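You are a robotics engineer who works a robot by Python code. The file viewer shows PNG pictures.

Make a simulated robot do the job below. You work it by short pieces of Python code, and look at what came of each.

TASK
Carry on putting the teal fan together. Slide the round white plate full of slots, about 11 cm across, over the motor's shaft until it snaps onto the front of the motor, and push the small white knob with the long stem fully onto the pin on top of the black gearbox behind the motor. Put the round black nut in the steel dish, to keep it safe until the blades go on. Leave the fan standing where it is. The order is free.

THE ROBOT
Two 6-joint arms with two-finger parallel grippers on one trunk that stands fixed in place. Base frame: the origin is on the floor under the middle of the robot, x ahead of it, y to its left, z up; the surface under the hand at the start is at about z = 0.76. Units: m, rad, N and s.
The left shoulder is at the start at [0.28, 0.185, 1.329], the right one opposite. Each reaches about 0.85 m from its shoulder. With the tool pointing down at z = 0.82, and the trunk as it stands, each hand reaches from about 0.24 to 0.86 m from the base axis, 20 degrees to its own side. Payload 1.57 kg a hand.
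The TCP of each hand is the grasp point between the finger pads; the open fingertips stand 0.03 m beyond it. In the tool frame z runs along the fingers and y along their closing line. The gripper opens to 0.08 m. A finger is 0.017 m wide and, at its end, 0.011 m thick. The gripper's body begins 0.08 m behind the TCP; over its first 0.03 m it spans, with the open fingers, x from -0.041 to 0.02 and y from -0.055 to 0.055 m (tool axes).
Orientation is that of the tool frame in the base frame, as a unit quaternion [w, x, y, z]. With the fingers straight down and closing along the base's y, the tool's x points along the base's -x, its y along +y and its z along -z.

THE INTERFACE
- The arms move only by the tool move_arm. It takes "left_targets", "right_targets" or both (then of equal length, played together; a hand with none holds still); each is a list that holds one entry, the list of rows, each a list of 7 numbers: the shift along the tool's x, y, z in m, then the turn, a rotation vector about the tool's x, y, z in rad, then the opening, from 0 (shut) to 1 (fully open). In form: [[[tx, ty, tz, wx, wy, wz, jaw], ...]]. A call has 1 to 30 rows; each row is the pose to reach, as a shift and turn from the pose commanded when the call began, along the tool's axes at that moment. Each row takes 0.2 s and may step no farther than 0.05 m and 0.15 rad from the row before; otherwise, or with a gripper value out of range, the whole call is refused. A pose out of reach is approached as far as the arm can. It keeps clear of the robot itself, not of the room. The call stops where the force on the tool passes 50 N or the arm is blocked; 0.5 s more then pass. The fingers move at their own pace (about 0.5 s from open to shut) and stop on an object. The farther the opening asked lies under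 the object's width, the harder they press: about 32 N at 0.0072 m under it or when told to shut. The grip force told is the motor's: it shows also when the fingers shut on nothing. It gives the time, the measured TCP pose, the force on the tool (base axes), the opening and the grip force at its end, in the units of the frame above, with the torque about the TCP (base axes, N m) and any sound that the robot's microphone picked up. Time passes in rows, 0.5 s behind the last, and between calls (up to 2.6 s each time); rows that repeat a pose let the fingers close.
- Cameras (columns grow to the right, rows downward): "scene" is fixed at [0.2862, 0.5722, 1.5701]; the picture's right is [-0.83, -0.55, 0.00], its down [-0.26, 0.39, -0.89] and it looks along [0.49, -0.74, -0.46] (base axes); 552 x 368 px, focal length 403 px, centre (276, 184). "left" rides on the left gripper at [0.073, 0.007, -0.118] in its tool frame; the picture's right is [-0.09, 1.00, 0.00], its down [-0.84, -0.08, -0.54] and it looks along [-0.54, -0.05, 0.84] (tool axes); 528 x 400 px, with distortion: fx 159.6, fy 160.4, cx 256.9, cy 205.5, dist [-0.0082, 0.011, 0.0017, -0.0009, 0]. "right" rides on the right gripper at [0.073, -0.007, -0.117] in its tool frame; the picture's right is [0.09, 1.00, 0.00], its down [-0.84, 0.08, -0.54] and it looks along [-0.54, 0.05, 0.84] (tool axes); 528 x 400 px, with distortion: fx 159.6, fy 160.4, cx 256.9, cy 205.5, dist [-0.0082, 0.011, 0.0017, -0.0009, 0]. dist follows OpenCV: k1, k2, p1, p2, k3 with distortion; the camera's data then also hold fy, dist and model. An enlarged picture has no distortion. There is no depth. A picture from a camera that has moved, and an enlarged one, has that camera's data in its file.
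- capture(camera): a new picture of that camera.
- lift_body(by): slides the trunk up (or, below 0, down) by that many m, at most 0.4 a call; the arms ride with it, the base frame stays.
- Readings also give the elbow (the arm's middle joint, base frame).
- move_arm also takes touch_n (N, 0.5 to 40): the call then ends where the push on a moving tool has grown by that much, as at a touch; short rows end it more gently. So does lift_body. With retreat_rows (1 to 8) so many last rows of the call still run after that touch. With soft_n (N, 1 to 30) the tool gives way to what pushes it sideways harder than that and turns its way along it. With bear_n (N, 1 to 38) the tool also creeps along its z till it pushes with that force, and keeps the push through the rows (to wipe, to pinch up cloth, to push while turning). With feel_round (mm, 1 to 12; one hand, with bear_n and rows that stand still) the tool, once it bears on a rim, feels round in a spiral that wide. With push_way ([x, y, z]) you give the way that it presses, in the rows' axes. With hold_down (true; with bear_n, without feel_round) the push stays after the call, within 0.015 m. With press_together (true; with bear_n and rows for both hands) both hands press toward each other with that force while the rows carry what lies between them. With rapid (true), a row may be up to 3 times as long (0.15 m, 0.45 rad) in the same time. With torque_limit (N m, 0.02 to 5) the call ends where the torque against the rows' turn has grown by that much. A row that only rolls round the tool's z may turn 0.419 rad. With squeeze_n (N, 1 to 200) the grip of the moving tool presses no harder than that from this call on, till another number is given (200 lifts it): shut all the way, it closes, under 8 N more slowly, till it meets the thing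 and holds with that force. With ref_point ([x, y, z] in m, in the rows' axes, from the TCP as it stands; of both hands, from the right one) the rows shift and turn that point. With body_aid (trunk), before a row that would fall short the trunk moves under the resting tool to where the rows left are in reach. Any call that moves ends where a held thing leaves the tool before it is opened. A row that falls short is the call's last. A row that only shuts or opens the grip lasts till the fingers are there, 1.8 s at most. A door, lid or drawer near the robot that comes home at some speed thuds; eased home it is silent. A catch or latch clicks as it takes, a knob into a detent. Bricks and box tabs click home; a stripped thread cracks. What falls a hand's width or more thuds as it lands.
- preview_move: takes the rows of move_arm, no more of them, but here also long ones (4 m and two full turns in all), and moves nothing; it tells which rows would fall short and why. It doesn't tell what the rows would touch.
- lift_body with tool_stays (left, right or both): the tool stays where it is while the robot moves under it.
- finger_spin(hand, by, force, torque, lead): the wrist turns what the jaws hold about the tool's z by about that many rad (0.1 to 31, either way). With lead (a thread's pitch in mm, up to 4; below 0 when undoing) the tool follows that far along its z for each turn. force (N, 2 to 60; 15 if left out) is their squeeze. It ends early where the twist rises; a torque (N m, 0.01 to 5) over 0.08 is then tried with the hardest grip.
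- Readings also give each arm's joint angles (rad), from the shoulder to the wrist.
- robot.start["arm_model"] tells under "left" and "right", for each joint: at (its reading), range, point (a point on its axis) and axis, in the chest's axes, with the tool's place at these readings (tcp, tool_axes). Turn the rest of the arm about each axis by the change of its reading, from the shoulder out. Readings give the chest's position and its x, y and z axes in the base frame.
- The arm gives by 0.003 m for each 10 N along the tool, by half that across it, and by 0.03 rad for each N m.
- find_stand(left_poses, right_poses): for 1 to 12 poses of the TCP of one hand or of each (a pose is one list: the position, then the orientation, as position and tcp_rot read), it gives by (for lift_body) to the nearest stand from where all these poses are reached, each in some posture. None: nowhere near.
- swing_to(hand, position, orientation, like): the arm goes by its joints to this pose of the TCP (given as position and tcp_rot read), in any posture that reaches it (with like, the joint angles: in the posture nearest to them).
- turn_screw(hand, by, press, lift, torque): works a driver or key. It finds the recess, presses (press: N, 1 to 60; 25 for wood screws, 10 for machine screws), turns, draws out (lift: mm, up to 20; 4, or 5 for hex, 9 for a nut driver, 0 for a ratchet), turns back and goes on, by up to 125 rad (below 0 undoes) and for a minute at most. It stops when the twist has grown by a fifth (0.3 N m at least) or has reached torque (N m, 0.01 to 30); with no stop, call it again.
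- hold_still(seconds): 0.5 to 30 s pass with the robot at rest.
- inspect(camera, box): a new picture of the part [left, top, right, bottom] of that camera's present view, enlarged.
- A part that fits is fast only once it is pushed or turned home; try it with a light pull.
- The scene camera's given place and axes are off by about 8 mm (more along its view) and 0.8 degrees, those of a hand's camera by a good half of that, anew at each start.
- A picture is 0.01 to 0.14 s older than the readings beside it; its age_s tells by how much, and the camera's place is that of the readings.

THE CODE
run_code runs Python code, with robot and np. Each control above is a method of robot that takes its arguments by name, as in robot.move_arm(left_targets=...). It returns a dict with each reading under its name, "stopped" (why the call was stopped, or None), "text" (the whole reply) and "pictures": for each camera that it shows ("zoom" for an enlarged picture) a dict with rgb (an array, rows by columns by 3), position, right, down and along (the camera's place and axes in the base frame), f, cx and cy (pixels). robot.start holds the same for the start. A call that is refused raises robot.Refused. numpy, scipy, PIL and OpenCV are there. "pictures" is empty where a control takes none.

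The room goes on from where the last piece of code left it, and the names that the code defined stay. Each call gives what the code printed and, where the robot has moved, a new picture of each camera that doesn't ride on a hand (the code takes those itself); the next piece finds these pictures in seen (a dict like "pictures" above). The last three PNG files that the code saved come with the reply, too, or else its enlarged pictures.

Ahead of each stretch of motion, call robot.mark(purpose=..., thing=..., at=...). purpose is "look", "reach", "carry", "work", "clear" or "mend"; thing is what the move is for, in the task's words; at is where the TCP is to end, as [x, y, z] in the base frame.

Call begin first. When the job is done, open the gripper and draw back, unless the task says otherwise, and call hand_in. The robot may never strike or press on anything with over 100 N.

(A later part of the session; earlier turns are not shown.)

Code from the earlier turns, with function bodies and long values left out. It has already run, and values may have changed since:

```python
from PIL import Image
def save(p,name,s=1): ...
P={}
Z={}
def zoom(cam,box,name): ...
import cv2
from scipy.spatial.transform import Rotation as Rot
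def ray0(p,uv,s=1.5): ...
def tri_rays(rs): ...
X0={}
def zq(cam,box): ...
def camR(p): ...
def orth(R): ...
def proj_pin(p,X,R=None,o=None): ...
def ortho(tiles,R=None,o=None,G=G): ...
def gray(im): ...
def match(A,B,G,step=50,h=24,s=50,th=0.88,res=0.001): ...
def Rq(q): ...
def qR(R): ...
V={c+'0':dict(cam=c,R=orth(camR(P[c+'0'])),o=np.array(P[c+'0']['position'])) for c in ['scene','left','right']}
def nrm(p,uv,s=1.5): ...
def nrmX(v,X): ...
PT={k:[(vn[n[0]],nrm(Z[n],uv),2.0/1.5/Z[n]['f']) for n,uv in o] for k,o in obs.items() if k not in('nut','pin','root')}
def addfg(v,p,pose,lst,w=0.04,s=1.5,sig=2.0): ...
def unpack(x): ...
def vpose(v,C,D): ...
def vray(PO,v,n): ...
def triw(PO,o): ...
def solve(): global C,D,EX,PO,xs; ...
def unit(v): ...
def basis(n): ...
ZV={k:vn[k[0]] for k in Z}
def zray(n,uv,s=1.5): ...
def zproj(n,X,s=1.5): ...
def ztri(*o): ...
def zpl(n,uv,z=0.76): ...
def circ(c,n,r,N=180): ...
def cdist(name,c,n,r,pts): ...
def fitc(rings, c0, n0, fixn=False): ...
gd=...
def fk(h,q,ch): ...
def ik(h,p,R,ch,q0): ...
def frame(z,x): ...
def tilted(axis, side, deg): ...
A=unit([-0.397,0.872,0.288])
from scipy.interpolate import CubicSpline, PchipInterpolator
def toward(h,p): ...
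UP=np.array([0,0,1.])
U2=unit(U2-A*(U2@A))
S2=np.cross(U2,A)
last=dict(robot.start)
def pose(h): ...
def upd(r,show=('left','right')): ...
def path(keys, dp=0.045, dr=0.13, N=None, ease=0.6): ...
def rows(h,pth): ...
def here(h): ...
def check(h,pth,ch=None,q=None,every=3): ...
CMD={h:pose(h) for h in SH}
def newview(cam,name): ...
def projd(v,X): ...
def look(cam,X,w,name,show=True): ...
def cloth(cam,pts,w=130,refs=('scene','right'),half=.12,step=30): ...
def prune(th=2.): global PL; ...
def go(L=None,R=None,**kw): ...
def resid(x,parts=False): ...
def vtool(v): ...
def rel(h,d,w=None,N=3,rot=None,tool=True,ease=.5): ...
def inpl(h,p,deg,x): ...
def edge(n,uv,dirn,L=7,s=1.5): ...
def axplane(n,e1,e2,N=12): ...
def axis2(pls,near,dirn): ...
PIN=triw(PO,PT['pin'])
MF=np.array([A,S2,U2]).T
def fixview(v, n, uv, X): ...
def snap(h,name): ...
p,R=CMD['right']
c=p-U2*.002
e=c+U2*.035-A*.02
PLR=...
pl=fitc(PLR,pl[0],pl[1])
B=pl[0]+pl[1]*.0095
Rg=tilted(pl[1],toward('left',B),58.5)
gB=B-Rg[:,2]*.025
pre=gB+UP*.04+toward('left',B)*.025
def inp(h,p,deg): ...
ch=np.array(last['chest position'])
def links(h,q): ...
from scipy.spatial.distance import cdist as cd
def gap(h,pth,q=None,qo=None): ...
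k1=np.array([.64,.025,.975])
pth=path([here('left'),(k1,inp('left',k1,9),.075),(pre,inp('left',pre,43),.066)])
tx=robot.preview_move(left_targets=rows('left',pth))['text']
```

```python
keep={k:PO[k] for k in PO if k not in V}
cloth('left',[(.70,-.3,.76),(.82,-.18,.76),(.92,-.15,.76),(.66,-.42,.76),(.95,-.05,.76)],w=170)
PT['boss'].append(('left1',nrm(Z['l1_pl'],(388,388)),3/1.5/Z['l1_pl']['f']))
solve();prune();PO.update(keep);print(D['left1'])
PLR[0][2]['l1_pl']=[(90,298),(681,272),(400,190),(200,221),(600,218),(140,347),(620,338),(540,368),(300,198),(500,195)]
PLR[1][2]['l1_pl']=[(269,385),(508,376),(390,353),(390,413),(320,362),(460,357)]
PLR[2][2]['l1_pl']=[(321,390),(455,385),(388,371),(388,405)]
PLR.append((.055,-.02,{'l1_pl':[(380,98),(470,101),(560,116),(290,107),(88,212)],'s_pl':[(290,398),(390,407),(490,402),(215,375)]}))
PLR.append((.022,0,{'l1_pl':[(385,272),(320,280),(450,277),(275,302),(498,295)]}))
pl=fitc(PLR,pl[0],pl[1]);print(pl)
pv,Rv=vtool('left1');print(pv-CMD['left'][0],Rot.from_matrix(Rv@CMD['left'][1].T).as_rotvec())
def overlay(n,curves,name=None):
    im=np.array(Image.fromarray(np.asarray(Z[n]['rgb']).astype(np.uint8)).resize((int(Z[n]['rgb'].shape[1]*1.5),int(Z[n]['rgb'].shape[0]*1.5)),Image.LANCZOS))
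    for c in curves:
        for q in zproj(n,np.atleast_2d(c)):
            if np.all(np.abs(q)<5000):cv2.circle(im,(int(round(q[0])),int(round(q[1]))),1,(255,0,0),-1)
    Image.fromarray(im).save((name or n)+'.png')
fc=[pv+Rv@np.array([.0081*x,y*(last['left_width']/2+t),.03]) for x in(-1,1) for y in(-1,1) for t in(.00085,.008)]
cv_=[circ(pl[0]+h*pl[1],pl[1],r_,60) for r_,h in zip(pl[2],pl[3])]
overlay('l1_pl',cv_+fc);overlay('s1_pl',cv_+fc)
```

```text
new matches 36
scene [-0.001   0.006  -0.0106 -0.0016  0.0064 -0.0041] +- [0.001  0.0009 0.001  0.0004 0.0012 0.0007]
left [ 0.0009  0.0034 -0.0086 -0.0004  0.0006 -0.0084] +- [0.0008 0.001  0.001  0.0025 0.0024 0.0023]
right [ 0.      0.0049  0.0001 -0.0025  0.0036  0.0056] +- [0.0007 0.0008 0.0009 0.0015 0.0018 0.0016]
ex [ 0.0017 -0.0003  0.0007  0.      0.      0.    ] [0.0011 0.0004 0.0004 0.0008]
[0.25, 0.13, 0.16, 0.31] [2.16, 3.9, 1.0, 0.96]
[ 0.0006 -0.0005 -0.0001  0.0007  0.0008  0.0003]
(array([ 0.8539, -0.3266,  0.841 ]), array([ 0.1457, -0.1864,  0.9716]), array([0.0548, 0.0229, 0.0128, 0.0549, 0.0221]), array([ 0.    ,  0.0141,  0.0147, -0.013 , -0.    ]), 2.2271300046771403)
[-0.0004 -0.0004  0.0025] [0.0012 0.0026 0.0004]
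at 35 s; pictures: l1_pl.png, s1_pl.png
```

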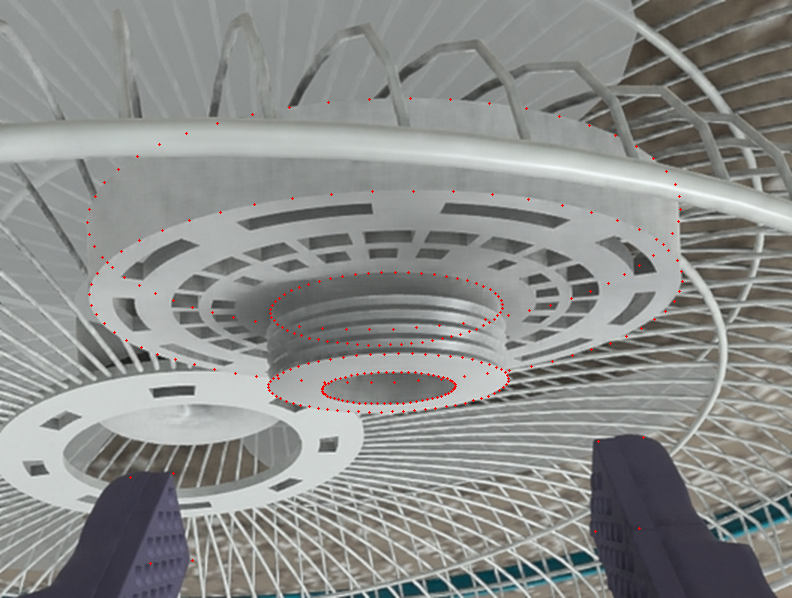

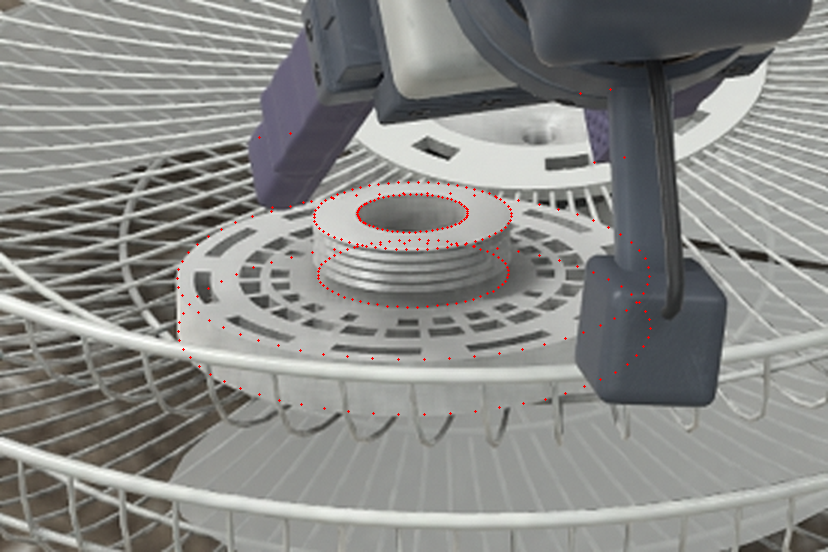

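```python
PC,PN=pl[0],pl[1]
Rg=tilted(PN,toward('left',PC),58.5);gB=PC+PN*.0142-Rg[:,2]*.020
def onplane(n,uv,c,nn):
    o,d=zray(n,uv);return o+d*((c-o)@nn)/(d@nn)
e1=unit(-Rg[:,2]+PN*(Rg[:,2]@PN));e2=np.cross(PN,e1)
for n,uv in[('l1_pl',(470,259)),('l1_pl',(389,252)),('l1_pl',(432,253)),('l1_pl',(502,265)),('r_pl',(380,237)),('r_pl',(498,311))]:
    d=onplane(n,uv,PC,PN)-PC;print(n,np.linalg.norm(d).round(4),np.degrees(np.arctan2(d@e2,d@e1)).round(1))
ax=np.arange(-.06,.06,.0002);g=PC+ax[:,None,None]*e1+ax[None,:,None]*e2
Image.fromarray(np.hstack([ortho([Z[n]],*PO[ZV[n]],G=g) for n in('r_pl','l1_pl')])).save('plate_flat.png')
CMD['left']=(pv,Rv)
robot.mark(purpose='reach',thing='round white plate full of slots',at=gB.tolist())
r=go(L=path([here('left'),(gB,Rg,.06)],N=5),touch_n=4)
snap('left','left2');look('left',PC,130,'l2_pl');look('scene',PC,60,'s2_pl');
```

```text
l1_pl 0.0307 -30.5
l1_pl 0.0315 -4.4
l1_pl 0.0314 -17.3
l1_pl 0.0311 -42.7
r_pl 0.0306 58.7
r_pl 0.0308 -31.4
stopped: None t 37.7 chest 1.1789
left [0.8439, -0.3214, 0.8688] F [0.6, -1.1, 0.4] T [-0.02, 0.0, -0.01] w 0.0604 g 0.1 q [-0.742, 1.576, 0.0, 0.522, -0.147, 0.255, 0.124]
left joints allow a turn about the tool's z of [3.142, -2.793]
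left err mm [-1.1 -1.1 -0.1] rad [-0.006  0.     0.001]
at 38 s; pictures: scene, plate_flat.png, l2_pl.png, s2_pl.png
```

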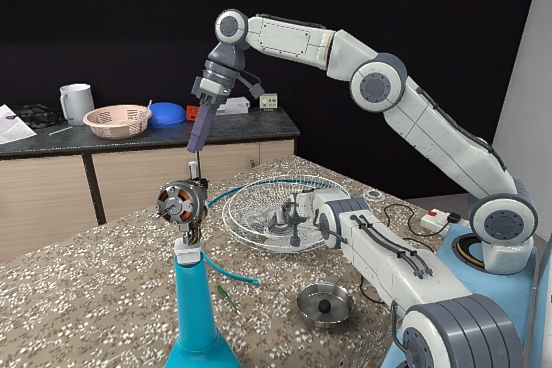

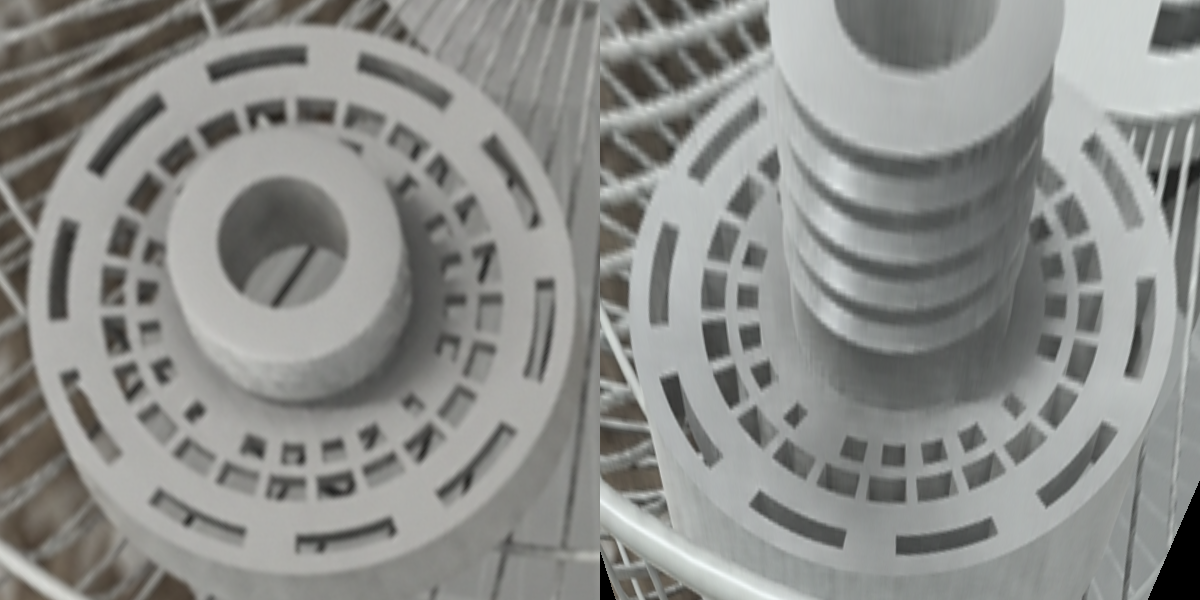

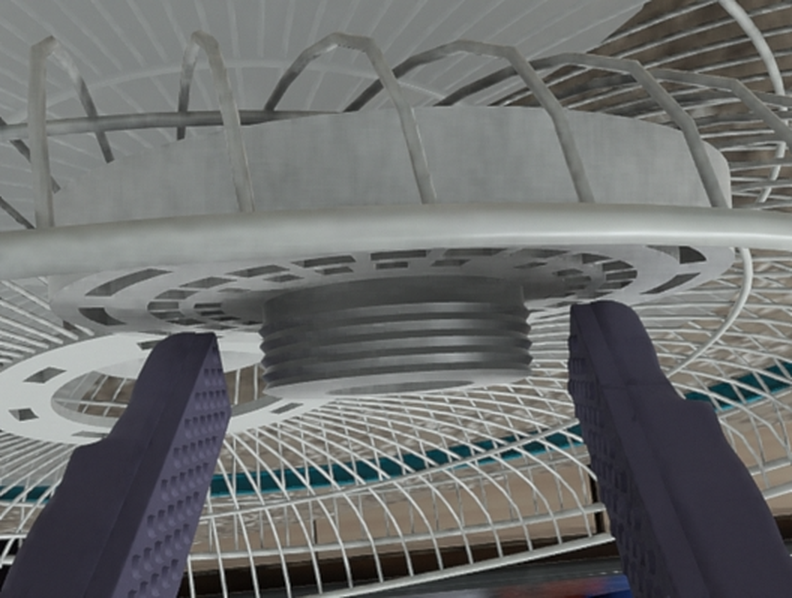

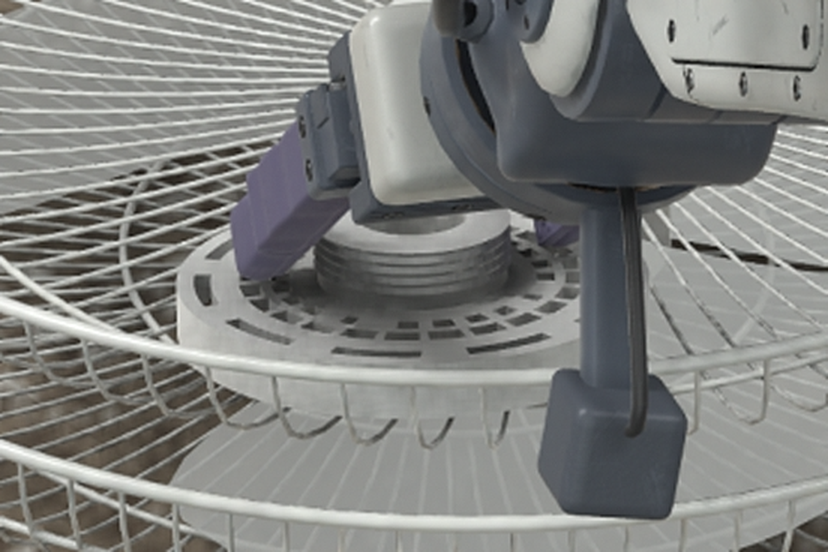

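```python
r=go(L=rel('left',[0,0,0],w=0,N=1),squeeze_n=30)
snap('left','left3');look('left',PC,130,'l3_pl');look('scene',PC,60,'s3_pl');
for k in PT:X0[k]=triw(PO,PT[k])
PIN=X0['pin']
sx,sd_,sw=axis2([axplane('r6_mot',((345,279),(630,299)),((335,322),(615,343))),axplane('r_motor',((455,329),(715,316)),((455,353),(715,341))),axplane('l_motor',((535,317),(665,291)),((520,353),(670,327)))],X0['tip'],A)
MC=np.mean([X0[k] for k in X0 if k.startswith('post')],0)
print(sx,sd_,X0['tip'],MC,unit(X0['tip']-MC),np.linalg.norm(X0['tip']-MC),unit(np.cross(X0['post_top']-X0['post_bot'],X0['post_far']-X0['post_near'])))
for cz in(1.179,1.12):
 for ph in(31,45,60):
  n=S2*np.cos(np.radians(ph))+U2*np.sin(np.radians(ph));Ri=tilted(A,n,58.5);print(cz,ph)
  check('left',[(MC+A*(d+.017)-Ri[:,2]*.02,Ri,0) for d in(.11,.08,.05,.02,0)],ch=np.array([.2801,-.0005,cz]),q=np.array([.3,0,0,2,.7,.5,.9]),every=1)
```

```text
stopped: None t 39.0 chest 1.1789
left [0.8442, -0.3219, 0.8686] F [-0.2, -0.5, 0.5] T [-0.01, 0.01, -0.04] w 0.044 g 31.8 q [-0.742, 1.58, 0.0, 0.513, -0.141, 0.258, 0.12]
left_mean force [0.29, -0.31, -0.07]
right_mean force [0.09, 0.27, 0.1]
left joints allow a turn about the tool's z of [3.142, -2.793]
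left err mm [ 0.3 -0.5 -0.2] rad [-0.004 -0.001 -0.002]
[0.7432 0.2322 1.2177] [-0.387   0.8779  0.2821] [0.7427 0.2317 1.2183] [0.7736 0.1644 1.1955] [-0.3978  0.8686  0.2953] 0.0775057821509245 [-0.3942  0.8763  0.2769]
1.179 31
0 [0.708 0.276 1.245] [ 0.37 -0.09  2.2   1.04  0.37  0.35] e 0.0 dq 0.55 elb [0.29 0.19 1.51] wr [0.54 0.28 1.39]
1 [0.72  0.25  1.236] [ 0.27 -0.07  2.21  1.05  0.28  0.4 ] e 0.0 dq 0.1 elb [0.29 0.19 1.51] wr [0.55 0.26 1.38]
2 [0.732 0.224 1.228] [ 0.17 -0.04  2.21  1.04  0.2   0.47] e 0.0 dq 0.1 elb [0.3  0.19 1.51] wr [0.56 0.23 1.37]
3 [0.744 0.197 1.219] [0.07 0.   2.2  1.   0.11 0.57] e 0.0 dq 0.1 elb [0.32 0.19 1.51] wr [0.57 0.21 1.36]
4 [0.751 0.18  1.213] [0.01 0.03 2.19 0.87 0.06 0.73] e 0.0 dq 0.16 elb [0.33 0.19 1.51] wr [0.58 0.19 1.36]
1.179 45
0 [0.711 0.276 1.248] [ 0.35 -0.02  2.    0.49  0.59  1.03] e 0.0 dq 0.21 elb [0.31 0.19 1.51] wr [0.57 0.29 1.42]
1 [0.723 0.25  1.239] [ 0.25 -0.    2.01  0.43  0.53  1.14] e 0.0 dq 0.12 elb [0.31 0.19 1.51] wr [0.58 0.26 1.42]
2 [0.735 0.224 1.23 ] [0.17 0.03 2.01 0.36 0.47 1.27] e 0.0 dq 0.13 elb [0.32 0.19 1.51] wr [0.6  0.24 1.41]
3 [0.747 0.198 1.222] [0.08 0.06 2.   0.27 0.43 1.42] e 0.0 dq 0.15 elb [0.33 0.19 1.5 ] wr [0.61 0.21 1.4 ]
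4 [0.754 0.18  1.216] [0.03 0.09 1.99 0.2  0.4  1.53] e 0.0 dq 0.11 elb [0.34 0.19 1.5 ] wr [0.62 0.19 1.39]
1.179 60
0 [0.715 0.277 1.25 ] [0.33 0.1  1.77 0.31 0.9  1.34] e 0.0 dq 0.44 elb [0.34 0.21 1.5 ] wr [0.62 0.3  1.45]
1 [0.726 0.251 1.241] [0.25 0.12 1.78 0.28 0.86 1.42] e 0.0 dq 0.08 elb [0.35 0.2  1.5 ] wr [0.63 0.28 1.44]
2 [0.738 0.225 1.233] [0.18 0.14 1.78 0.25 0.81 1.51] e 0.0 dq 0.09 elb [0.36 0.2  1.5 ] wr [0.64 0.25 1.43]
3 [0.75  0.199 1.224] [0.1  0.17 1.77 0.22 0.78 1.6 ] e 0.0 dq 0.09 elb [0.37 0.19 1.5 ] wr [0.65 0.22 1.43]
4 [0.758 0.181 1.218] [0.05 0.19 1.76 0.19 0.76 1.66] e 0.0 dq 0.06 elb [0.38 0.19 1.49] wr [0.66 0.21 1.42]
1.12 31
0 [0.708 0.276 1.245] [ 0.37 -0.15  2.05  0.7   0.51  0.73] e 0.0 dq 0.17 elb [0.27 0.18 1.45] wr [0.54 0.28 1.39]
1 [0.72  0.25  1.236] [ 0.27 -0.13  2.07  0.62  0.43  0.86] e 0.0 dq 0.13 elb [0.27 0.18 1.45] wr [0.55 0.26 1.38]
2 [0.732 0.224 1.228] [ 0.17 -0.11  2.07  0.5   0.35  1.02] e 0.0 dq 0.16 elb [0.28 0.18 1.45] wr [0.56 0.23 1.37]
3 [0.744 0.197 1.219] [ 0.07 -0.07  2.07  0.34  0.29  1.24] e 0.0 dq 0.21 elb [0.29 0.19 1.45] wr [0.57 0.21 1.36]
4 [0.751 0.18  1.213] [ 0.01 -0.05  2.06  0.2   0.26  1.41] e 0.0 dq 0.18 elb [0.3  0.18 1.45] wr [0.58 0.19 1.36]
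1.12 45
0 [0.711 0.276 1.248] [ 0.35 -0.05  1.84  0.39  0.78  1.16] e 0.0 dq 0.31 elb [0.3  0.19 1.45] wr [0.57 0.29 1.42]
1 [0.723 0.25  1.239] [ 0.25 -0.04  1.85  0.33  0.72  1.27] e 0.0 dq 0.11 elb [0.3  0.19 1.45] wr [0.58 0.26 1.42]
2 [0.735 0.224 1.23 ] [ 0.17 -0.02  1.86  0.26  0.67  1.39] e 0.0 dq 0.12 elb [0.31 0.19 1.45] wr [0.6  0.24 1.41]
3 [0.747 0.198 1.222] [0.08 0.01 1.85 0.19 0.62 1.51] e 0.0 dq 0.12 elb [0.32 0.19 1.45] wr [0.61 0.21 1.4 ]
4 [0.754 0.18  1.216] [0.03 0.04 1.84 0.14 0.6  1.59] e 0.0 dq 0.08 elb [0.33 0.19 1.45] wr [0.62 0.19 1.39]
1.12 60
0 [0.715 0.277 1.25 ] [0.33 0.09 1.58 0.28 1.09 1.41] e 0.0 dq 0.59 elb [0.34 0.21 1.44] wr [0.62 0.3  1.45]
1 [0.726 0.251 1.241] [0.25 0.1  1.6  0.25 1.05 1.49] e 0.0 dq 0.08 elb [0.35 0.2  1.44] wr [0.63 0.28 1.44]
2 [0.738 0.225 1.233] [0.18 0.12 1.6  0.22 1.01 1.57] e 0.0 dq 0.08 elb [0.35 0.2  1.44] wr [0.64 0.25 1.43]
3 [0.75  0.199 1.224] [0.1  0.14 1.6  0.18 0.97 1.65] e 0.0 dq 0.08 elb [0.36 0.19 1.44] wr [0.65 0.22 1.43]
4 [0.758 0.181 1.218] [0.05 0.16 1.59 0.16 0.95 1.7 ] e 0.0 dq 0.05 elb [0.37 0.19 1.44] wr [0.66 0.21 1.42]
at 39 s; pictures: scene, l3_pl.png, s3_pl.png
```

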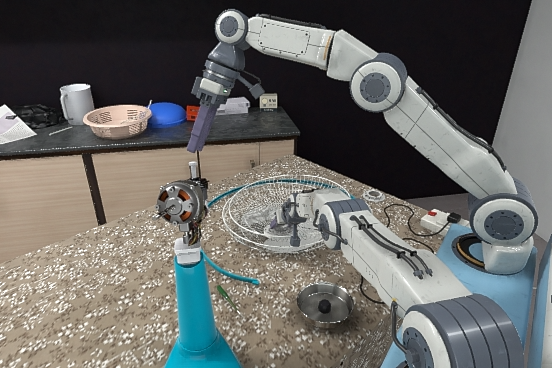

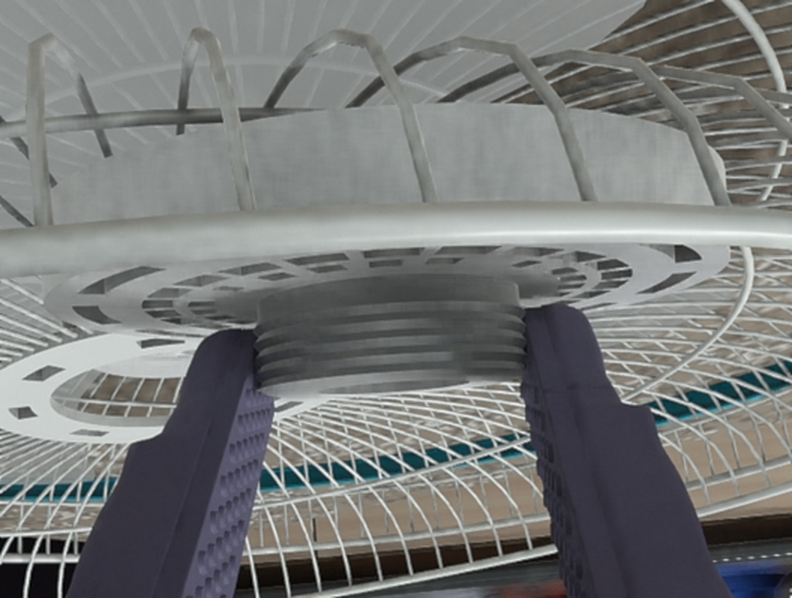

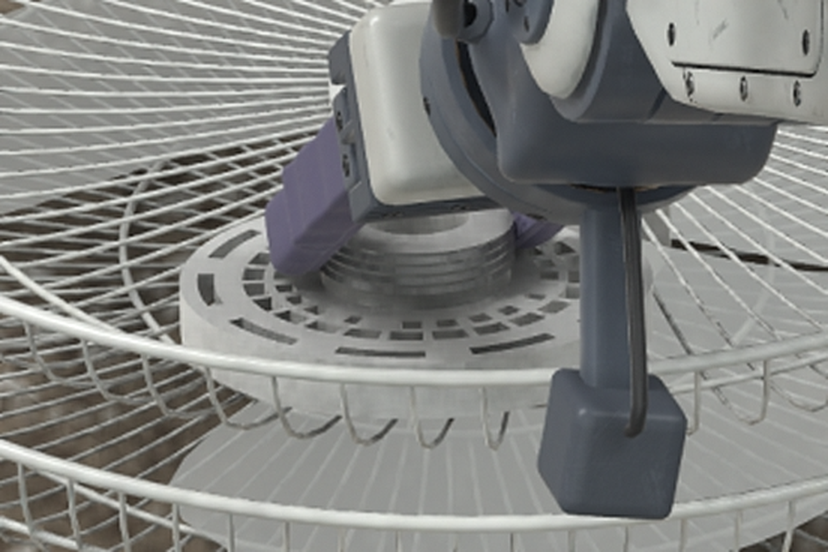

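```python
A=unit([-.394,.873,.287]);U2=unit(U2-A*(U2@A));S2=np.cross(U2,A);MF=np.array([A,S2,U2]).T
ph=np.radians(35);Ri=tilted(A,S2*np.cos(ph)+U2*np.sin(ph),58.5)
PLT=Rg.T@(PC-gB);PNT=Rg.T@PN;print(PLT,PNT)
def tcp_for(d,R=None): R=Ri if R is None else R;return MC+A*d-R@PLT
def jpath(h,qs,w,dp=.042,dr=.125,ease=.6):
    qs=np.array(qs);F=[fk(h,q,ch) for q in qs]
    d=[max(np.linalg.norm(a[0]-b[0])/dp,Rot.from_matrix(a[1].T@b[1]).magnitude()/dr) for a,b in zip(F[:-1],F[1:])]
    s=np.r_[0,np.cumsum(d)];f=PchipInterpolator(s,qs);n=int(s[-1])
    while True:
        t=np.linspace(0,1,n+1);t=(1-ease)*t+ease*(3*t**2-2*t**3)
        out=[fk(h,q,ch)[:2]+(w,) for q in f(t*s[-1])]
        if all(np.linalg.norm(a[0]-b[0])<=dp*1.1 and Rot.from_matrix(a[1].T@b[1]).magnitude()<=dr*1.1 for a,b in zip(out[:-1],out[1:])):return out[1:]
        n+=1
p,R=CMD['left'];q0=ik('left',p,R,ch,last['left_joint angles'])[0]
q1=ik('left',p+UP*.03,R,ch,q0)[0]
k=p+UP*.075+toward('left',p)*.01;q2=ik('left',k,inp('left',k,43),ch,q1)[0]
q5=ik('left',tcp_for(.105),Ri,ch,[.37,-.09,0,2.2,.8,.4,.6])[0]
q3=np.array([-.45,.42,0,2.07,.05,.2,.35]);q4=np.array([.2,-.1,0,2.28,.6,.36,.6])
print(q0,q1,q2,q5,sep='\n')
pth=jpath('left',[q0,q1,q2,q3,q4,q5],0)
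check('left',pth,every=2);print(gap('left',pth))
fan=[(MC+A*d,.004) for d in np.linspace(0,.078,14)]+[(MC-A*d,.05) for d in np.linspace(.04,.13,6)]+[(np.array([.77,.15,z]),.05) for z in np.linspace(.8,1.14,18)]
FP=np.array([f[0] for f in fan]);FR=np.array([f[1] for f in fan]);rim=circ(gd[0],gd[1],gd[2][0],360)
for pp,RR,_ in pth:
    c=pp+RR@PLT;n=RR@PNT;pts=np.vstack([circ(c+h*n,n,r_,40) for h in(0,-.013) for r_ in(.055,.04,.025)])
    print(c.round(3),'fan',(cd(pts,FP)-FR).min().round(3),'rim',cd(pts,rim).min().round(3),'zmin',pts[:,2].min().round(3))
print(robot.preview_move(left_targets=rows('left',pth))['text'])
```

```text
[0.0121 0.     0.0274] [-0.8526 -0.     -0.5225]
[-0.7424  1.5673  0.      0.5393 -0.1472  0.2437  0.127 ]
[-0.7424  1.4643  0.      0.6572 -0.1566  0.2289  0.1367]
[-0.732   1.3114  0.      0.8043 -0.0014  0.2753  0.0019]
[ 0.3408 -0.0689  0.      2.1512  0.8151  0.403   0.628 ]
0 [ 0.845 -0.322  0.882] [-0.74  1.52  0.6  -0.16  0.23  0.13] e 0.0 dq 0.08 elb [ 0.52 -0.04  1.16] wr [ 0.72 -0.22  1.04]
2 [ 0.842 -0.32   0.918] [-0.74  1.4   0.72 -0.1   0.25  0.09] e 0.0 dq 0.07 elb [ 0.52 -0.04  1.2 ] wr [ 0.72 -0.22  1.08]
4 [ 0.835 -0.307  0.958] [-0.72  1.25  0.87  0.01  0.27  0.  ] e 0.0 dq 0.09 elb [ 0.52 -0.03  1.25] wr [ 0.72 -0.21  1.12]
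6 [ 0.823 -0.271  0.987] [-0.7   1.09  1.1   0.02  0.27  0.03] e 0.0 dq 0.12 elb [ 0.52 -0.01  1.3 ] wr [ 0.71 -0.18  1.16]
8 [ 0.796 -0.21   1.004] [-0.65  0.9   1.39  0.03  0.25  0.1 ] e 0.0 dq 0.15 elb [0.5  0.02 1.36] wr [ 0.7  -0.13  1.19]
10 [ 0.755 -0.134  1.015] [-0.59  0.71  1.7   0.03  0.23  0.19] e 0.0 dq 0.15 elb [0.48 0.05 1.4 ] wr [ 0.67 -0.07  1.21]
12 [ 0.714 -0.063  1.029] [-0.51  0.54  1.96  0.04  0.21  0.29] e 0.0 dq 0.12 elb [0.45 0.09 1.44] wr [ 0.63 -0.01  1.23]
14 [ 0.703 -0.015  1.059] [-0.43  0.4   2.08  0.06  0.2   0.36] e 0.0 dq 0.07 elb [0.43 0.12 1.47] wr [0.61 0.03 1.26]
16 [0.707 0.029 1.097] [-0.34  0.27  2.14  0.1   0.21  0.41] e 0.0 dq 0.06 elb [0.4  0.14 1.49] wr [0.6  0.07 1.29]
18 [0.705 0.076 1.132] [-0.23  0.15  2.19  0.18  0.24  0.46] e 0.0 dq 0.06 elb [0.36 0.17 1.5 ] wr [0.59 0.11 1.32]
20 [0.699 0.121 1.159] [-0.11  0.04  2.23  0.28  0.27  0.51] e 0.0 dq 0.06 elb [0.33 0.18 1.51] wr [0.57 0.15 1.34]
22 [0.691 0.16  1.179] [ 0.   -0.03  2.26  0.39  0.3   0.54] e 0.0 dq 0.06 elb [0.3  0.18 1.51] wr [0.56 0.18 1.36]
24 [0.683 0.192 1.192] [ 0.1  -0.08  2.27  0.49  0.33  0.57] e 0.0 dq 0.05 elb [0.29 0.19 1.51] wr [0.55 0.21 1.37]
26 [0.679 0.216 1.197] [ 0.19 -0.1   2.28  0.59  0.36  0.6 ] e 0.0 dq 0.05 elb [0.28 0.18 1.51] wr [0.54 0.23 1.37]
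28 [0.685 0.236 1.208] [ 0.25 -0.1   2.25  0.67  0.38  0.61] e 0.0 dq 0.04 elb [0.28 0.19 1.51] wr [0.54 0.25 1.38]
30 [0.7   0.255 1.228] [ 0.31 -0.08  2.2   0.75  0.39  0.62] e 0.0 dq 0.04 elb [0.29 0.19 1.51] wr [0.54 0.27 1.39]
32 [0.712 0.269 1.243] [ 0.34 -0.07  2.15  0.82  0.4   0.63] e 0.0 dq 0.03 elb [0.29 0.19 1.51] wr [0.55 0.28 1.4 ]
[0.21, 0.2, 0.19, 0.17, 0.16, 0.15, 0.14, 0.13, 0.13, 0.13, 0.14, 0.15, 0.17, 0.18, 0.19, 0.2, 0.2, 0.21, 0.2, 0.2, 0.21, 0.22, 0.23, 0.24, 0.25, 0.26, 0.27, 0.28, 0.28, 0.28, 0.28, 0.28, 0.29]
[ 0.854 -0.329  0.854] fan 0.38 rim 0.021 zmin 0.829
[ 0.853 -0.329  0.871] fan 0.378 rim 0.018 zmin 0.845
[ 0.85  -0.327  0.89 ] fan 0.364 rim 0.029 zmin 0.864
[ 0.845 -0.323  0.911] fan 0.348 rim 0.046 zmin 0.884
[ 0.842 -0.314  0.93 ] fan 0.33 rim 0.06 zmin 0.902
[ 0.837 -0.298  0.946] fan 0.308 rim 0.069 zmin 0.917
[ 0.829 -0.277  0.958] fan 0.282 rim 0.073 zmin 0.928
[ 0.816 -0.248  0.968] fan 0.254 rim 0.074 zmin 0.935
[ 0.799 -0.215  0.975] fan 0.225 rim 0.078 zmin 0.94
[ 0.779 -0.177  0.98 ] fan 0.197 rim 0.096 zmin 0.943
[ 0.756 -0.138  0.985] fan 0.175 rim 0.128 zmin 0.946
[ 0.733 -0.1    0.991] fan 0.148 rim 0.165 zmin 0.95
[ 0.713 -0.067  0.999] fan 0.12 rim 0.202 zmin 0.957
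[ 0.702 -0.04   1.012] fan 0.099 rim 0.234 zmin 0.969
[ 0.703 -0.02   1.03 ] fan 0.081 rim 0.258 zmin 0.987
[ 0.707 -0.     1.049] fan 0.063 rim 0.284 zmin 1.007
[0.709 0.021 1.068] fan 0.044 rim 0.313 zmin 1.026
[0.71  0.044 1.087] fan 0.026 rim 0.342 zmin 1.044
[0.71  0.066 1.103] fan 0.01 rim 0.372 zmin 1.06
[0.708 0.089 1.119] fan -0.005 rim 0.402 zmin 1.074
[0.706 0.11  1.132] fan -0.019 rim 0.431 zmin 1.086
[0.703 0.13  1.144] fan -0.028 rim 0.458 zmin 1.096
[0.7   0.148 1.154] fan -0.034 rim 0.482 zmin 1.104
[0.698 0.164 1.162] fan -0.03 rim 0.504 zmin 1.111
[0.695 0.178 1.168] fan -0.017 rim 0.523 zmin 1.116
[0.694 0.191 1.172] fan -0.003 rim 0.539 zmin 1.119
[0.693 0.202 1.175] fan 0.01 rim 0.552 zmin 1.121
[0.694 0.212 1.178] fan 0.009 rim 0.564 zmin 1.123
[0.701 0.222 1.186] fan -0.002 rim 0.574 zmin 1.131
[0.71  0.232 1.198] fan -0.004 rim 0.583 zmin 1.142
[0.719 0.241 1.209] fan -0.003 rim 0.592 zmin 1.153
[0.726 0.249 1.218] fan 0.012 rim 0.599 zmin 1.162
[0.732 0.256 1.226] fan 0.025 rim 0.605 zmin 1.169
Traceback (most recent call last):
  File "code43", line 28, in <module>
    print(robot.preview_move(left_targets=rows('left',pth))['text'])
          ~~~~~~~~~~~~~~~~~~^^^^^^^^^^^^^^^^^^^^^^^^^^^^^^^
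Refused: the rows must be a list of 1 to 30 entries
at 39 s; pictures: none, as the robot has not moved
```

```python
def rollz(R,a): return R@Rot.from_rotvec([0,0,a]).as_matrix()
sg=np.sign(Rot.from_matrix(inp('left',tcp_for(.1),40).T@Ri).as_rotvec()[2]);print(sg)
k=p+UP*.068+toward('left',p)*.012;q2=ik('left',k,inp('left',k,43),ch,q1)[0]
k=np.array([.73,-.15,.965]);q3a=ik('left',k,inp('left',k,21),ch,[-.6,.9,0,1.6,0,.2,0])[0]
k=np.array([.635,.03,1.07]);q3=ik('left',k,rollz(inp('left',k,10),sg*.45),ch,[-.4,.3,0,2.2,0,.4,.4])[0]
k=np.array([.625,.18,1.19]);q4=ik('left',k,rollz(inp('left',k,24),sg*1.0),ch,[0,0,0,2.2,0,.4,1])[0];q4[4]+=.3;q4[6]-=.27;q4[0]+=.08
print(q2,q3a,q3,q4,sep='\n')
q5=ik('left',tcp_for(.108),Ri,ch,q5)[0]
q45=ik('left',tcp_for(.112)+S2*.04,Ri,ch,q5)[0];print(q45)
pth=jpath('left',[q0,q1,q2,q3a,q3,q4,q45,q5],0,dp=.044,dr=.133,ease=.5)
check('left',pth,every=3);print(gap('left',pth))
for pp,RR,_ in pth:
    c=pp+RR@PLT;n=RR@PNT;pts=np.vstack([circ(c+h*n,n,r_,40) for h in(0,-.013) for r_ in(.055,.04,.025)])
    print(c.round(3),'fan',(cd(pts,FP)-FR).min().round(3),'rim',cd(pts,rim).min().round(3),'zmin',pts[:,2].min().round(3))
print(len(pth),robot.preview_move(left_targets=rows('left',pth[:30]))['text'])
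```

```text
-1.0
[-0.732   1.3176  0.      0.8168 -0.0015  0.2566  0.0021]
[-0.6398  0.825   0.      1.6199 -0.0006  0.33    0.0013]
[-0.411   0.2843  0.      2.1241 -0.0001  0.5586  0.4508]
[ 0.0669 -0.1614  0.      2.2499  0.2999  0.6341  0.7303]
[ 0.3498 -0.1989  0.      2.2552  0.7811  0.4268  0.6604]
0 [ 0.845 -0.322  0.886] [-0.74  1.51  0.61 -0.16  0.23  0.14] e 0.0 dq 0.09 elb [ 0.52 -0.04  1.16] wr [ 0.72 -0.22  1.04]
3 [ 0.832 -0.307  0.943] [-0.73  1.28  0.87 -0.    0.26  0.  ] e 0.0 dq 0.1 elb [ 0.52 -0.03  1.24] wr [ 0.72 -0.21  1.11]
6 [ 0.79 -0.24  0.95] [-0.69  1.06  1.24 -0.    0.29  0.  ] e 0.0 dq 0.13 elb [ 0.51 -0.01  1.31] wr [ 0.7  -0.16  1.14]
9 [ 0.731 -0.151  0.964] [-0.64  0.83  1.62 -0.    0.33  0.  ] e 0.0 dq 0.11 elb [0.49 0.03 1.37] wr [ 0.67 -0.1   1.17]
12 [ 0.677 -0.058  1.014] [-0.55  0.56  1.91 -0.    0.44  0.17] e 0.0 dq 0.1 elb [0.45 0.08 1.44] wr [ 0.63 -0.03  1.23]
15 [0.635 0.025 1.066] [-0.42  0.3   2.12 -0.    0.55  0.44] e 0.0 dq 0.08 elb [0.4  0.13 1.48] wr [0.6  0.04 1.29]
18 [0.635 0.082 1.122] [-0.27  0.09  2.19  0.04  0.6   0.58] e 0.0 dq 0.07 elb [0.34 0.17 1.5 ] wr [0.58 0.1  1.34]
21 [0.63  0.132 1.169] [-0.09 -0.08  2.23  0.16  0.62  0.69] e 0.0 dq 0.06 elb [0.29 0.18 1.51] wr [0.55 0.16 1.38]
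24 [0.63  0.169 1.195] [ 0.07 -0.16  2.25  0.3   0.63  0.73] e 0.0 dq 0.05 elb [0.26 0.18 1.51] wr [0.53 0.2  1.4 ]
27 [0.649 0.209 1.218] [ 0.22 -0.19  2.25  0.51  0.56  0.71] e 0.0 dq 0.08 elb [0.26 0.18 1.51] wr [0.52 0.24 1.4 ]
30 [0.668 0.249 1.242] [ 0.33 -0.2   2.26  0.71  0.46  0.68] e 0.0 dq 0.06 elb [0.25 0.17 1.51] wr [0.51 0.26 1.4 ]
33 [0.691 0.265 1.248] [ 0.35 -0.14  2.21  0.81  0.42  0.64] e 0.0 dq 0.06 elb [0.27 0.18 1.51] wr [0.53 0.27 1.4 ]
34 [0.711 0.272 1.244] [ 0.35 -0.07  2.15  0.82  0.41  0.62] e 0.0 dq 0.07 elb [0.29 0.19 1.51] wr [0.55 0.28 1.4 ]
[0.21, 0.19, 0.18, 0.16, 0.15, 0.14, 0.14, 0.13, 0.13, 0.13, 0.13, 0.14, 0.16, 0.17, 0.18, 0.19, 0.2, 0.22, 0.23, 0.25, 0.25, 0.25, 0.26, 0.26, 0.27, 0.27, 0.28, 0.28, 0.29, 0.29, 0.3, 0.3, 0.3, 0.29, 0.29]
[ 0.854 -0.329  0.858] fan 0.38 rim 0.02 zmin 0.833
[ 0.852 -0.328  0.877] fan 0.373 rim 0.021 zmin 0.852
[ 0.846 -0.325  0.9  ] fan 0.357 rim 0.036 zmin 0.873
[ 0.839 -0.313  0.914] fan 0.338 rim 0.045 zmin 0.886
[ 0.828 -0.295  0.92 ] fan 0.318 rim 0.043 zmin 0.89
[ 0.813 -0.271  0.922] fan 0.298 rim 0.034 zmin 0.888
[ 0.793 -0.242  0.92 ] fan 0.278 rim 0.021 zmin 0.884
[ 0.771 -0.211  0.92 ] fan 0.255 rim 0.03 zmin 0.88
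[ 0.748 -0.18   0.923] fan 0.224 rim 0.065 zmin 0.881
[ 0.73  -0.15   0.934] fan 0.197 rim 0.102 zmin 0.891
[ 0.713 -0.122  0.951] fan 0.171 rim 0.139 zmin 0.906
[ 0.693 -0.09   0.968] fan 0.146 rim 0.18 zmin 0.921
[ 0.671 -0.057  0.985] fan 0.125 rim 0.223 zmin 0.937
[ 0.651 -0.026  1.002] fan 0.11 rim 0.263 zmin 0.952
[0.635 0.001 1.019] fan 0.104 rim 0.299 zmin 0.969
[0.627 0.023 1.037] fan 0.098 rim 0.327 zmin 0.986
[0.629 0.041 1.056] fan 0.089 rim 0.348 zmin 1.006
[0.63  0.058 1.075] fan 0.08 rim 0.369 zmin 1.025
[0.63  0.075 1.093] fan 0.071 rim 0.392 zmin 1.044
[0.631 0.091 1.111] fan 0.063 rim 0.415 zmin 1.061
[0.631 0.106 1.127] fan 0.055 rim 0.438 zmin 1.077
[0.631 0.12  1.141] fan 0.048 rim 0.459 zmin 1.091
[0.632 0.133 1.154] fan 0.042 rim 0.478 zmin 1.102
[0.633 0.144 1.163] fan 0.036 rim 0.495 zmin 1.111
[0.635 0.154 1.17 ] fan 0.033 rim 0.509 zmin 1.117
[0.641 0.165 1.176] fan 0.029 rim 0.523 zmin 1.123
[0.651 0.178 1.185] fan 0.025 rim 0.54 zmin 1.131
[0.662 0.193 1.195] fan 0.029 rim 0.559 zmin 1.14
[0.672 0.209 1.206] fan 0.018 rim 0.577 zmin 1.15
[0.68  0.223 1.215] fan 0.005 rim 0.59 zmin 1.159
[0.687 0.235 1.223] fan 0.006 rim 0.6 zmin 1.167
[0.691 0.242 1.229] fan 0.015 rim 0.606 zmin 1.172
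[0.695 0.245 1.232] fan 0.017 rim 0.608 zmin 1.175
[0.711 0.251 1.231] fan 0.016 rim 0.608 zmin 1.174
[0.731 0.259 1.226] fan 0.026 rim 0.608 zmin 1.17
35 every row is in reach
at 39 s; pictures: scene
```

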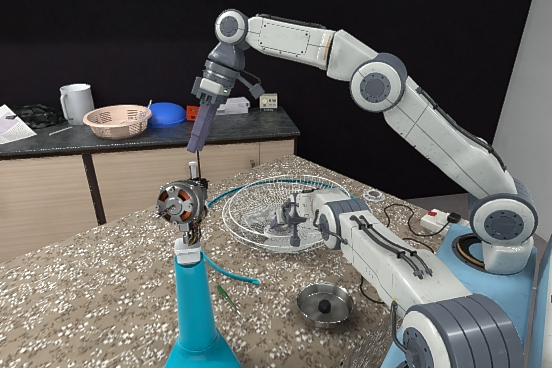

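```python
def jpath(h,qs,w,dp=.042,dr=.125,ease=.5,nmax=30):
    qs=np.array(qs);F=[fk(h,q,ch) for q in qs]
    m=lambda a,b:np.hypot(np.linalg.norm(a[0]-b[0])/dp,Rot.from_matrix(a[1].T@b[1]).magnitude()/dr)
    s=np.r_[0,np.cumsum([m(a,b) for a,b in zip(F[:-1],F[1:])])];f=PchipInterpolator(s,qs)
    ss=np.linspace(0,s[-1],300);F=[fk(h,q,ch) for q in f(ss)];L=np.r_[0,np.cumsum([m(a,b) for a,b in zip(F[:-1],F[1:])])]
    v=np.minimum(1,np.minimum(np.arange(nmax)+1.3,nmax-np.arange(nmax))/4);t=np.r_[0,np.cumsum(v)]/v.sum()
    out=[fk(h,q,ch)[:2]+(w,) for q in f(np.interp(t*L[-1],L,ss))]
    print('max step',max(np.linalg.norm(a[0]-b[0]) for a,b in zip(out[:-1],out[1:])),max(Rot.from_matrix(a[1].T@b[1]).magnitude() for a,b in zip(out[:-1],out[1:])))
    return out[1:]
k=np.array([.73,-.15,.975]);q3a=ik('left',k,rollz(inp('left',k,24),sg*.15),ch,[-.6,.9,0,1.6,0,.2,0])[0]
k=np.array([.635,.03,1.06]);q3=ik('left',k,rollz(inp('left',k,14),sg*.6),ch,[-.4,.3,0,2.2,0,.4,.4])[0];q3[4]+=.1;q3[6]-=.1
q4=np.array([.15,-.16,0,2.33,.45,.52,.7])
q45=ik('left',tcp_for(.125)+S2*.04-UP*.01,Ri,ch,q5)[0]
pth=jpath('left',[q0,q1,q2,q3a,q3,q4,q45,q5],0)
check('left',pth,every=3);print(gap('left',pth));cl=[]
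for pp,RR,_ in pth:
    c=pp+RR@PLT;n=RR@PNT;pts=np.vstack([circ(c+h*n,n,r_,40) for h in(0,-.013) for r_ in(.055,.04,.025)])
    cl.append(((cd(pts,FP)-FR).min(),cd(pts,rim).min()))
print(np.array(cl).T.round(3))
tx=robot.preview_move(left_targets=rows('left',pth))['text'];print(tx)
if tx.startswith('every') and np.min(cl)>.017:
    robot.mark(purpose='carry',thing='round white plate full of slots',at=tcp_for(.003).tolist())
    r=go(L=pth)
    newview('left','left4');snap('right','right14');c=MC+A*.07
    look('left',c,170,'l4');look('scene',c,130,'s4');look('right',c,130,'r14');
```

```text
max step 0.03979783829344911 0.1275250780167245
0 [ 0.845 -0.322  0.884] [-0.74  1.52  0.6  -0.16  0.23  0.14] e 0.0 dq 0.09 elb [ 0.52 -0.04  1.16] wr [ 0.72 -0.22  1.04]
3 [ 0.817 -0.279  0.957] [-0.71  1.15  1.06 -0.    0.26  0.02] e 0.0 dq 0.21 elb [ 0.52 -0.02  1.28] wr [ 0.71 -0.19  1.13]
6 [ 0.751 -0.183  0.963] [-0.66  0.89  1.53 -0.    0.26  0.11] e 0.0 dq 0.14 elb [0.5  0.01 1.36] wr [ 0.67 -0.12  1.16]
9 [ 0.696 -0.092  1.003] [-0.59  0.62  1.88  0.01  0.29  0.25] e 0.0 dq 0.1 elb [0.46 0.06 1.43] wr [ 0.63 -0.05  1.21]
12 [ 0.647 -0.016  1.034] [-0.49  0.4   2.11  0.06  0.38  0.41] e 0.0 dq 0.07 elb [0.42 0.11 1.47] wr [0.6  0.01 1.25]
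15 [0.632 0.046 1.083] [-0.34  0.19  2.23  0.13  0.44  0.55] e 0.0 dq 0.07 elb [0.37 0.15 1.5 ] wr [0.58 0.08 1.3 ]
18 [0.632 0.106 1.131] [-0.15  0.01  2.29  0.23  0.49  0.63] e 0.0 dq 0.07 elb [0.32 0.18 1.51] wr [0.56 0.14 1.34]
21 [0.63  0.164 1.169] [ 0.06 -0.13  2.33  0.37  0.52  0.69] e 0.0 dq 0.07 elb [0.27 0.18 1.51] wr [0.53 0.2  1.37]
24 [0.642 0.219 1.199] [ 0.27 -0.18  2.32  0.62  0.5   0.65] e 0.0 dq 0.11 elb [0.26 0.18 1.51] wr [0.51 0.25 1.38]
27 [0.675 0.271 1.246] [ 0.39 -0.18  2.25  0.86  0.44  0.56] e 0.0 dq 0.04 elb [0.26 0.18 1.51] wr [0.51 0.28 1.4 ]
29 [0.711 0.272 1.244] [ 0.35 -0.07  2.15  0.82  0.41  0.62] e 0.0 dq 0.03 elb [0.29 0.19 1.51] wr [0.55 0.28 1.4 ]
[0.21, 0.19, 0.17, 0.14, 0.14, 0.13, 0.13, 0.13, 0.14, 0.15, 0.16, 0.17, 0.18, 0.2, 0.21, 0.23, 0.24, 0.25, 0.25, 0.26, 0.26, 0.27, 0.28, 0.29, 0.3, 0.3, 0.31, 0.31, 0.3, 0.29]
[[0.38  0.369 0.341 0.305 0.279 0.257 0.229 0.199 0.173 0.151 0.134 0.123 0.116 0.113 0.105 0.095 0.084 0.072 0.06  0.048 0.038 0.03  0.027 0.026 0.033 0.021
  0.013 0.028 0.023 0.026]
 [0.021 0.024 0.045 0.046 0.034 0.032 0.064 0.104 0.143 0.178 0.212 0.243 0.273 0.3   0.323 0.345 0.368 0.392 0.417 0.442 0.467 0.492 0.516 0.539 0.56  0.581
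  0.602 0.617 0.611 0.608]]
every row is in reach
at 39 s; pictures: scene
```

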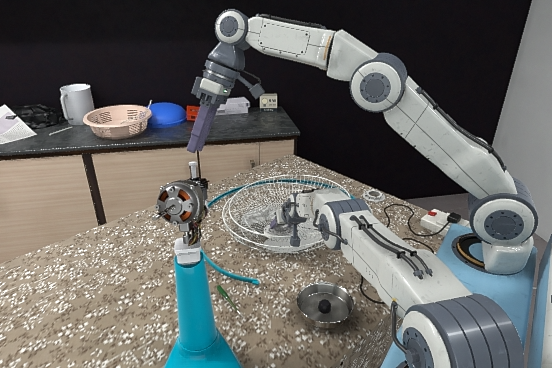

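```python
q4=np.array([.24,-.18,0,2.34,.55,.52,.66])
q45=ik('left',tcp_for(.131)+S2*.042-UP*.012,Ri,ch,q5)[0]
pth=jpath('left',[q0,q1,q2,q3a,q3,q4,q45,q5],0);cl=[]
for pp,RR,_ in pth:
    c=pp+RR@PLT;n=RR@PNT;pts=np.vstack([circ(c+h*n,n,r_,40) for h in(0,-.013) for r_ in(.055,.04,.025)])
    cl.append(((cd(pts,FP)-FR).min(),cd(pts,rim).min()))
print(np.array(cl).T.round(3))
tx=robot.preview_move(left_targets=rows('left',pth))['text'];print(tx)
if tx.startswith('every') and np.min(cl)>.017:
    robot.mark(purpose='carry',thing='round white plate full of slots',at=tcp_for(.003).tolist())
    r=go(L=pth)
    newview('left','left4');snap('right','right14');c=MC+A*.07
    look('left',c,170,'l4');look('scene',c,130,'s4');look('right',c,130,'r14');
```

```text
max step 0.04007277295520565 0.12950082226232684
[[0.38  0.369 0.341 0.305 0.278 0.257 0.228 0.197 0.172 0.15  0.133 0.122 0.117 0.113 0.104 0.092 0.08  0.068 0.056 0.044 0.035 0.029 0.027 0.031 0.041 0.025
  0.022 0.032 0.024 0.026]
 [0.021 0.024 0.045 0.045 0.033 0.033 0.066 0.106 0.145 0.18  0.213 0.245 0.275 0.302 0.326 0.349 0.372 0.396 0.421 0.446 0.472 0.497 0.522 0.545 0.567 0.588
  0.609 0.621 0.613 0.608]]
every row is in reach
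stopped: None t 45.5 chest 1.1789
left [0.711, 0.271, 1.2455] F [-0.6, -0.3, 0.0] T [0.0, -0.01, 0.01] w 0.044 g 31.9 q [0.34, -0.079, 0.0, 2.155, 0.798, 0.398, 0.644]
left joints allow a turn about the tool's z of [3.665, -2.269]
left err mm [ 0.1 -1.   1.3] rad [ 0.007 -0.001  0.003]
at 46 s; pictures: scene, l4.png, s4.png, r14.png
```

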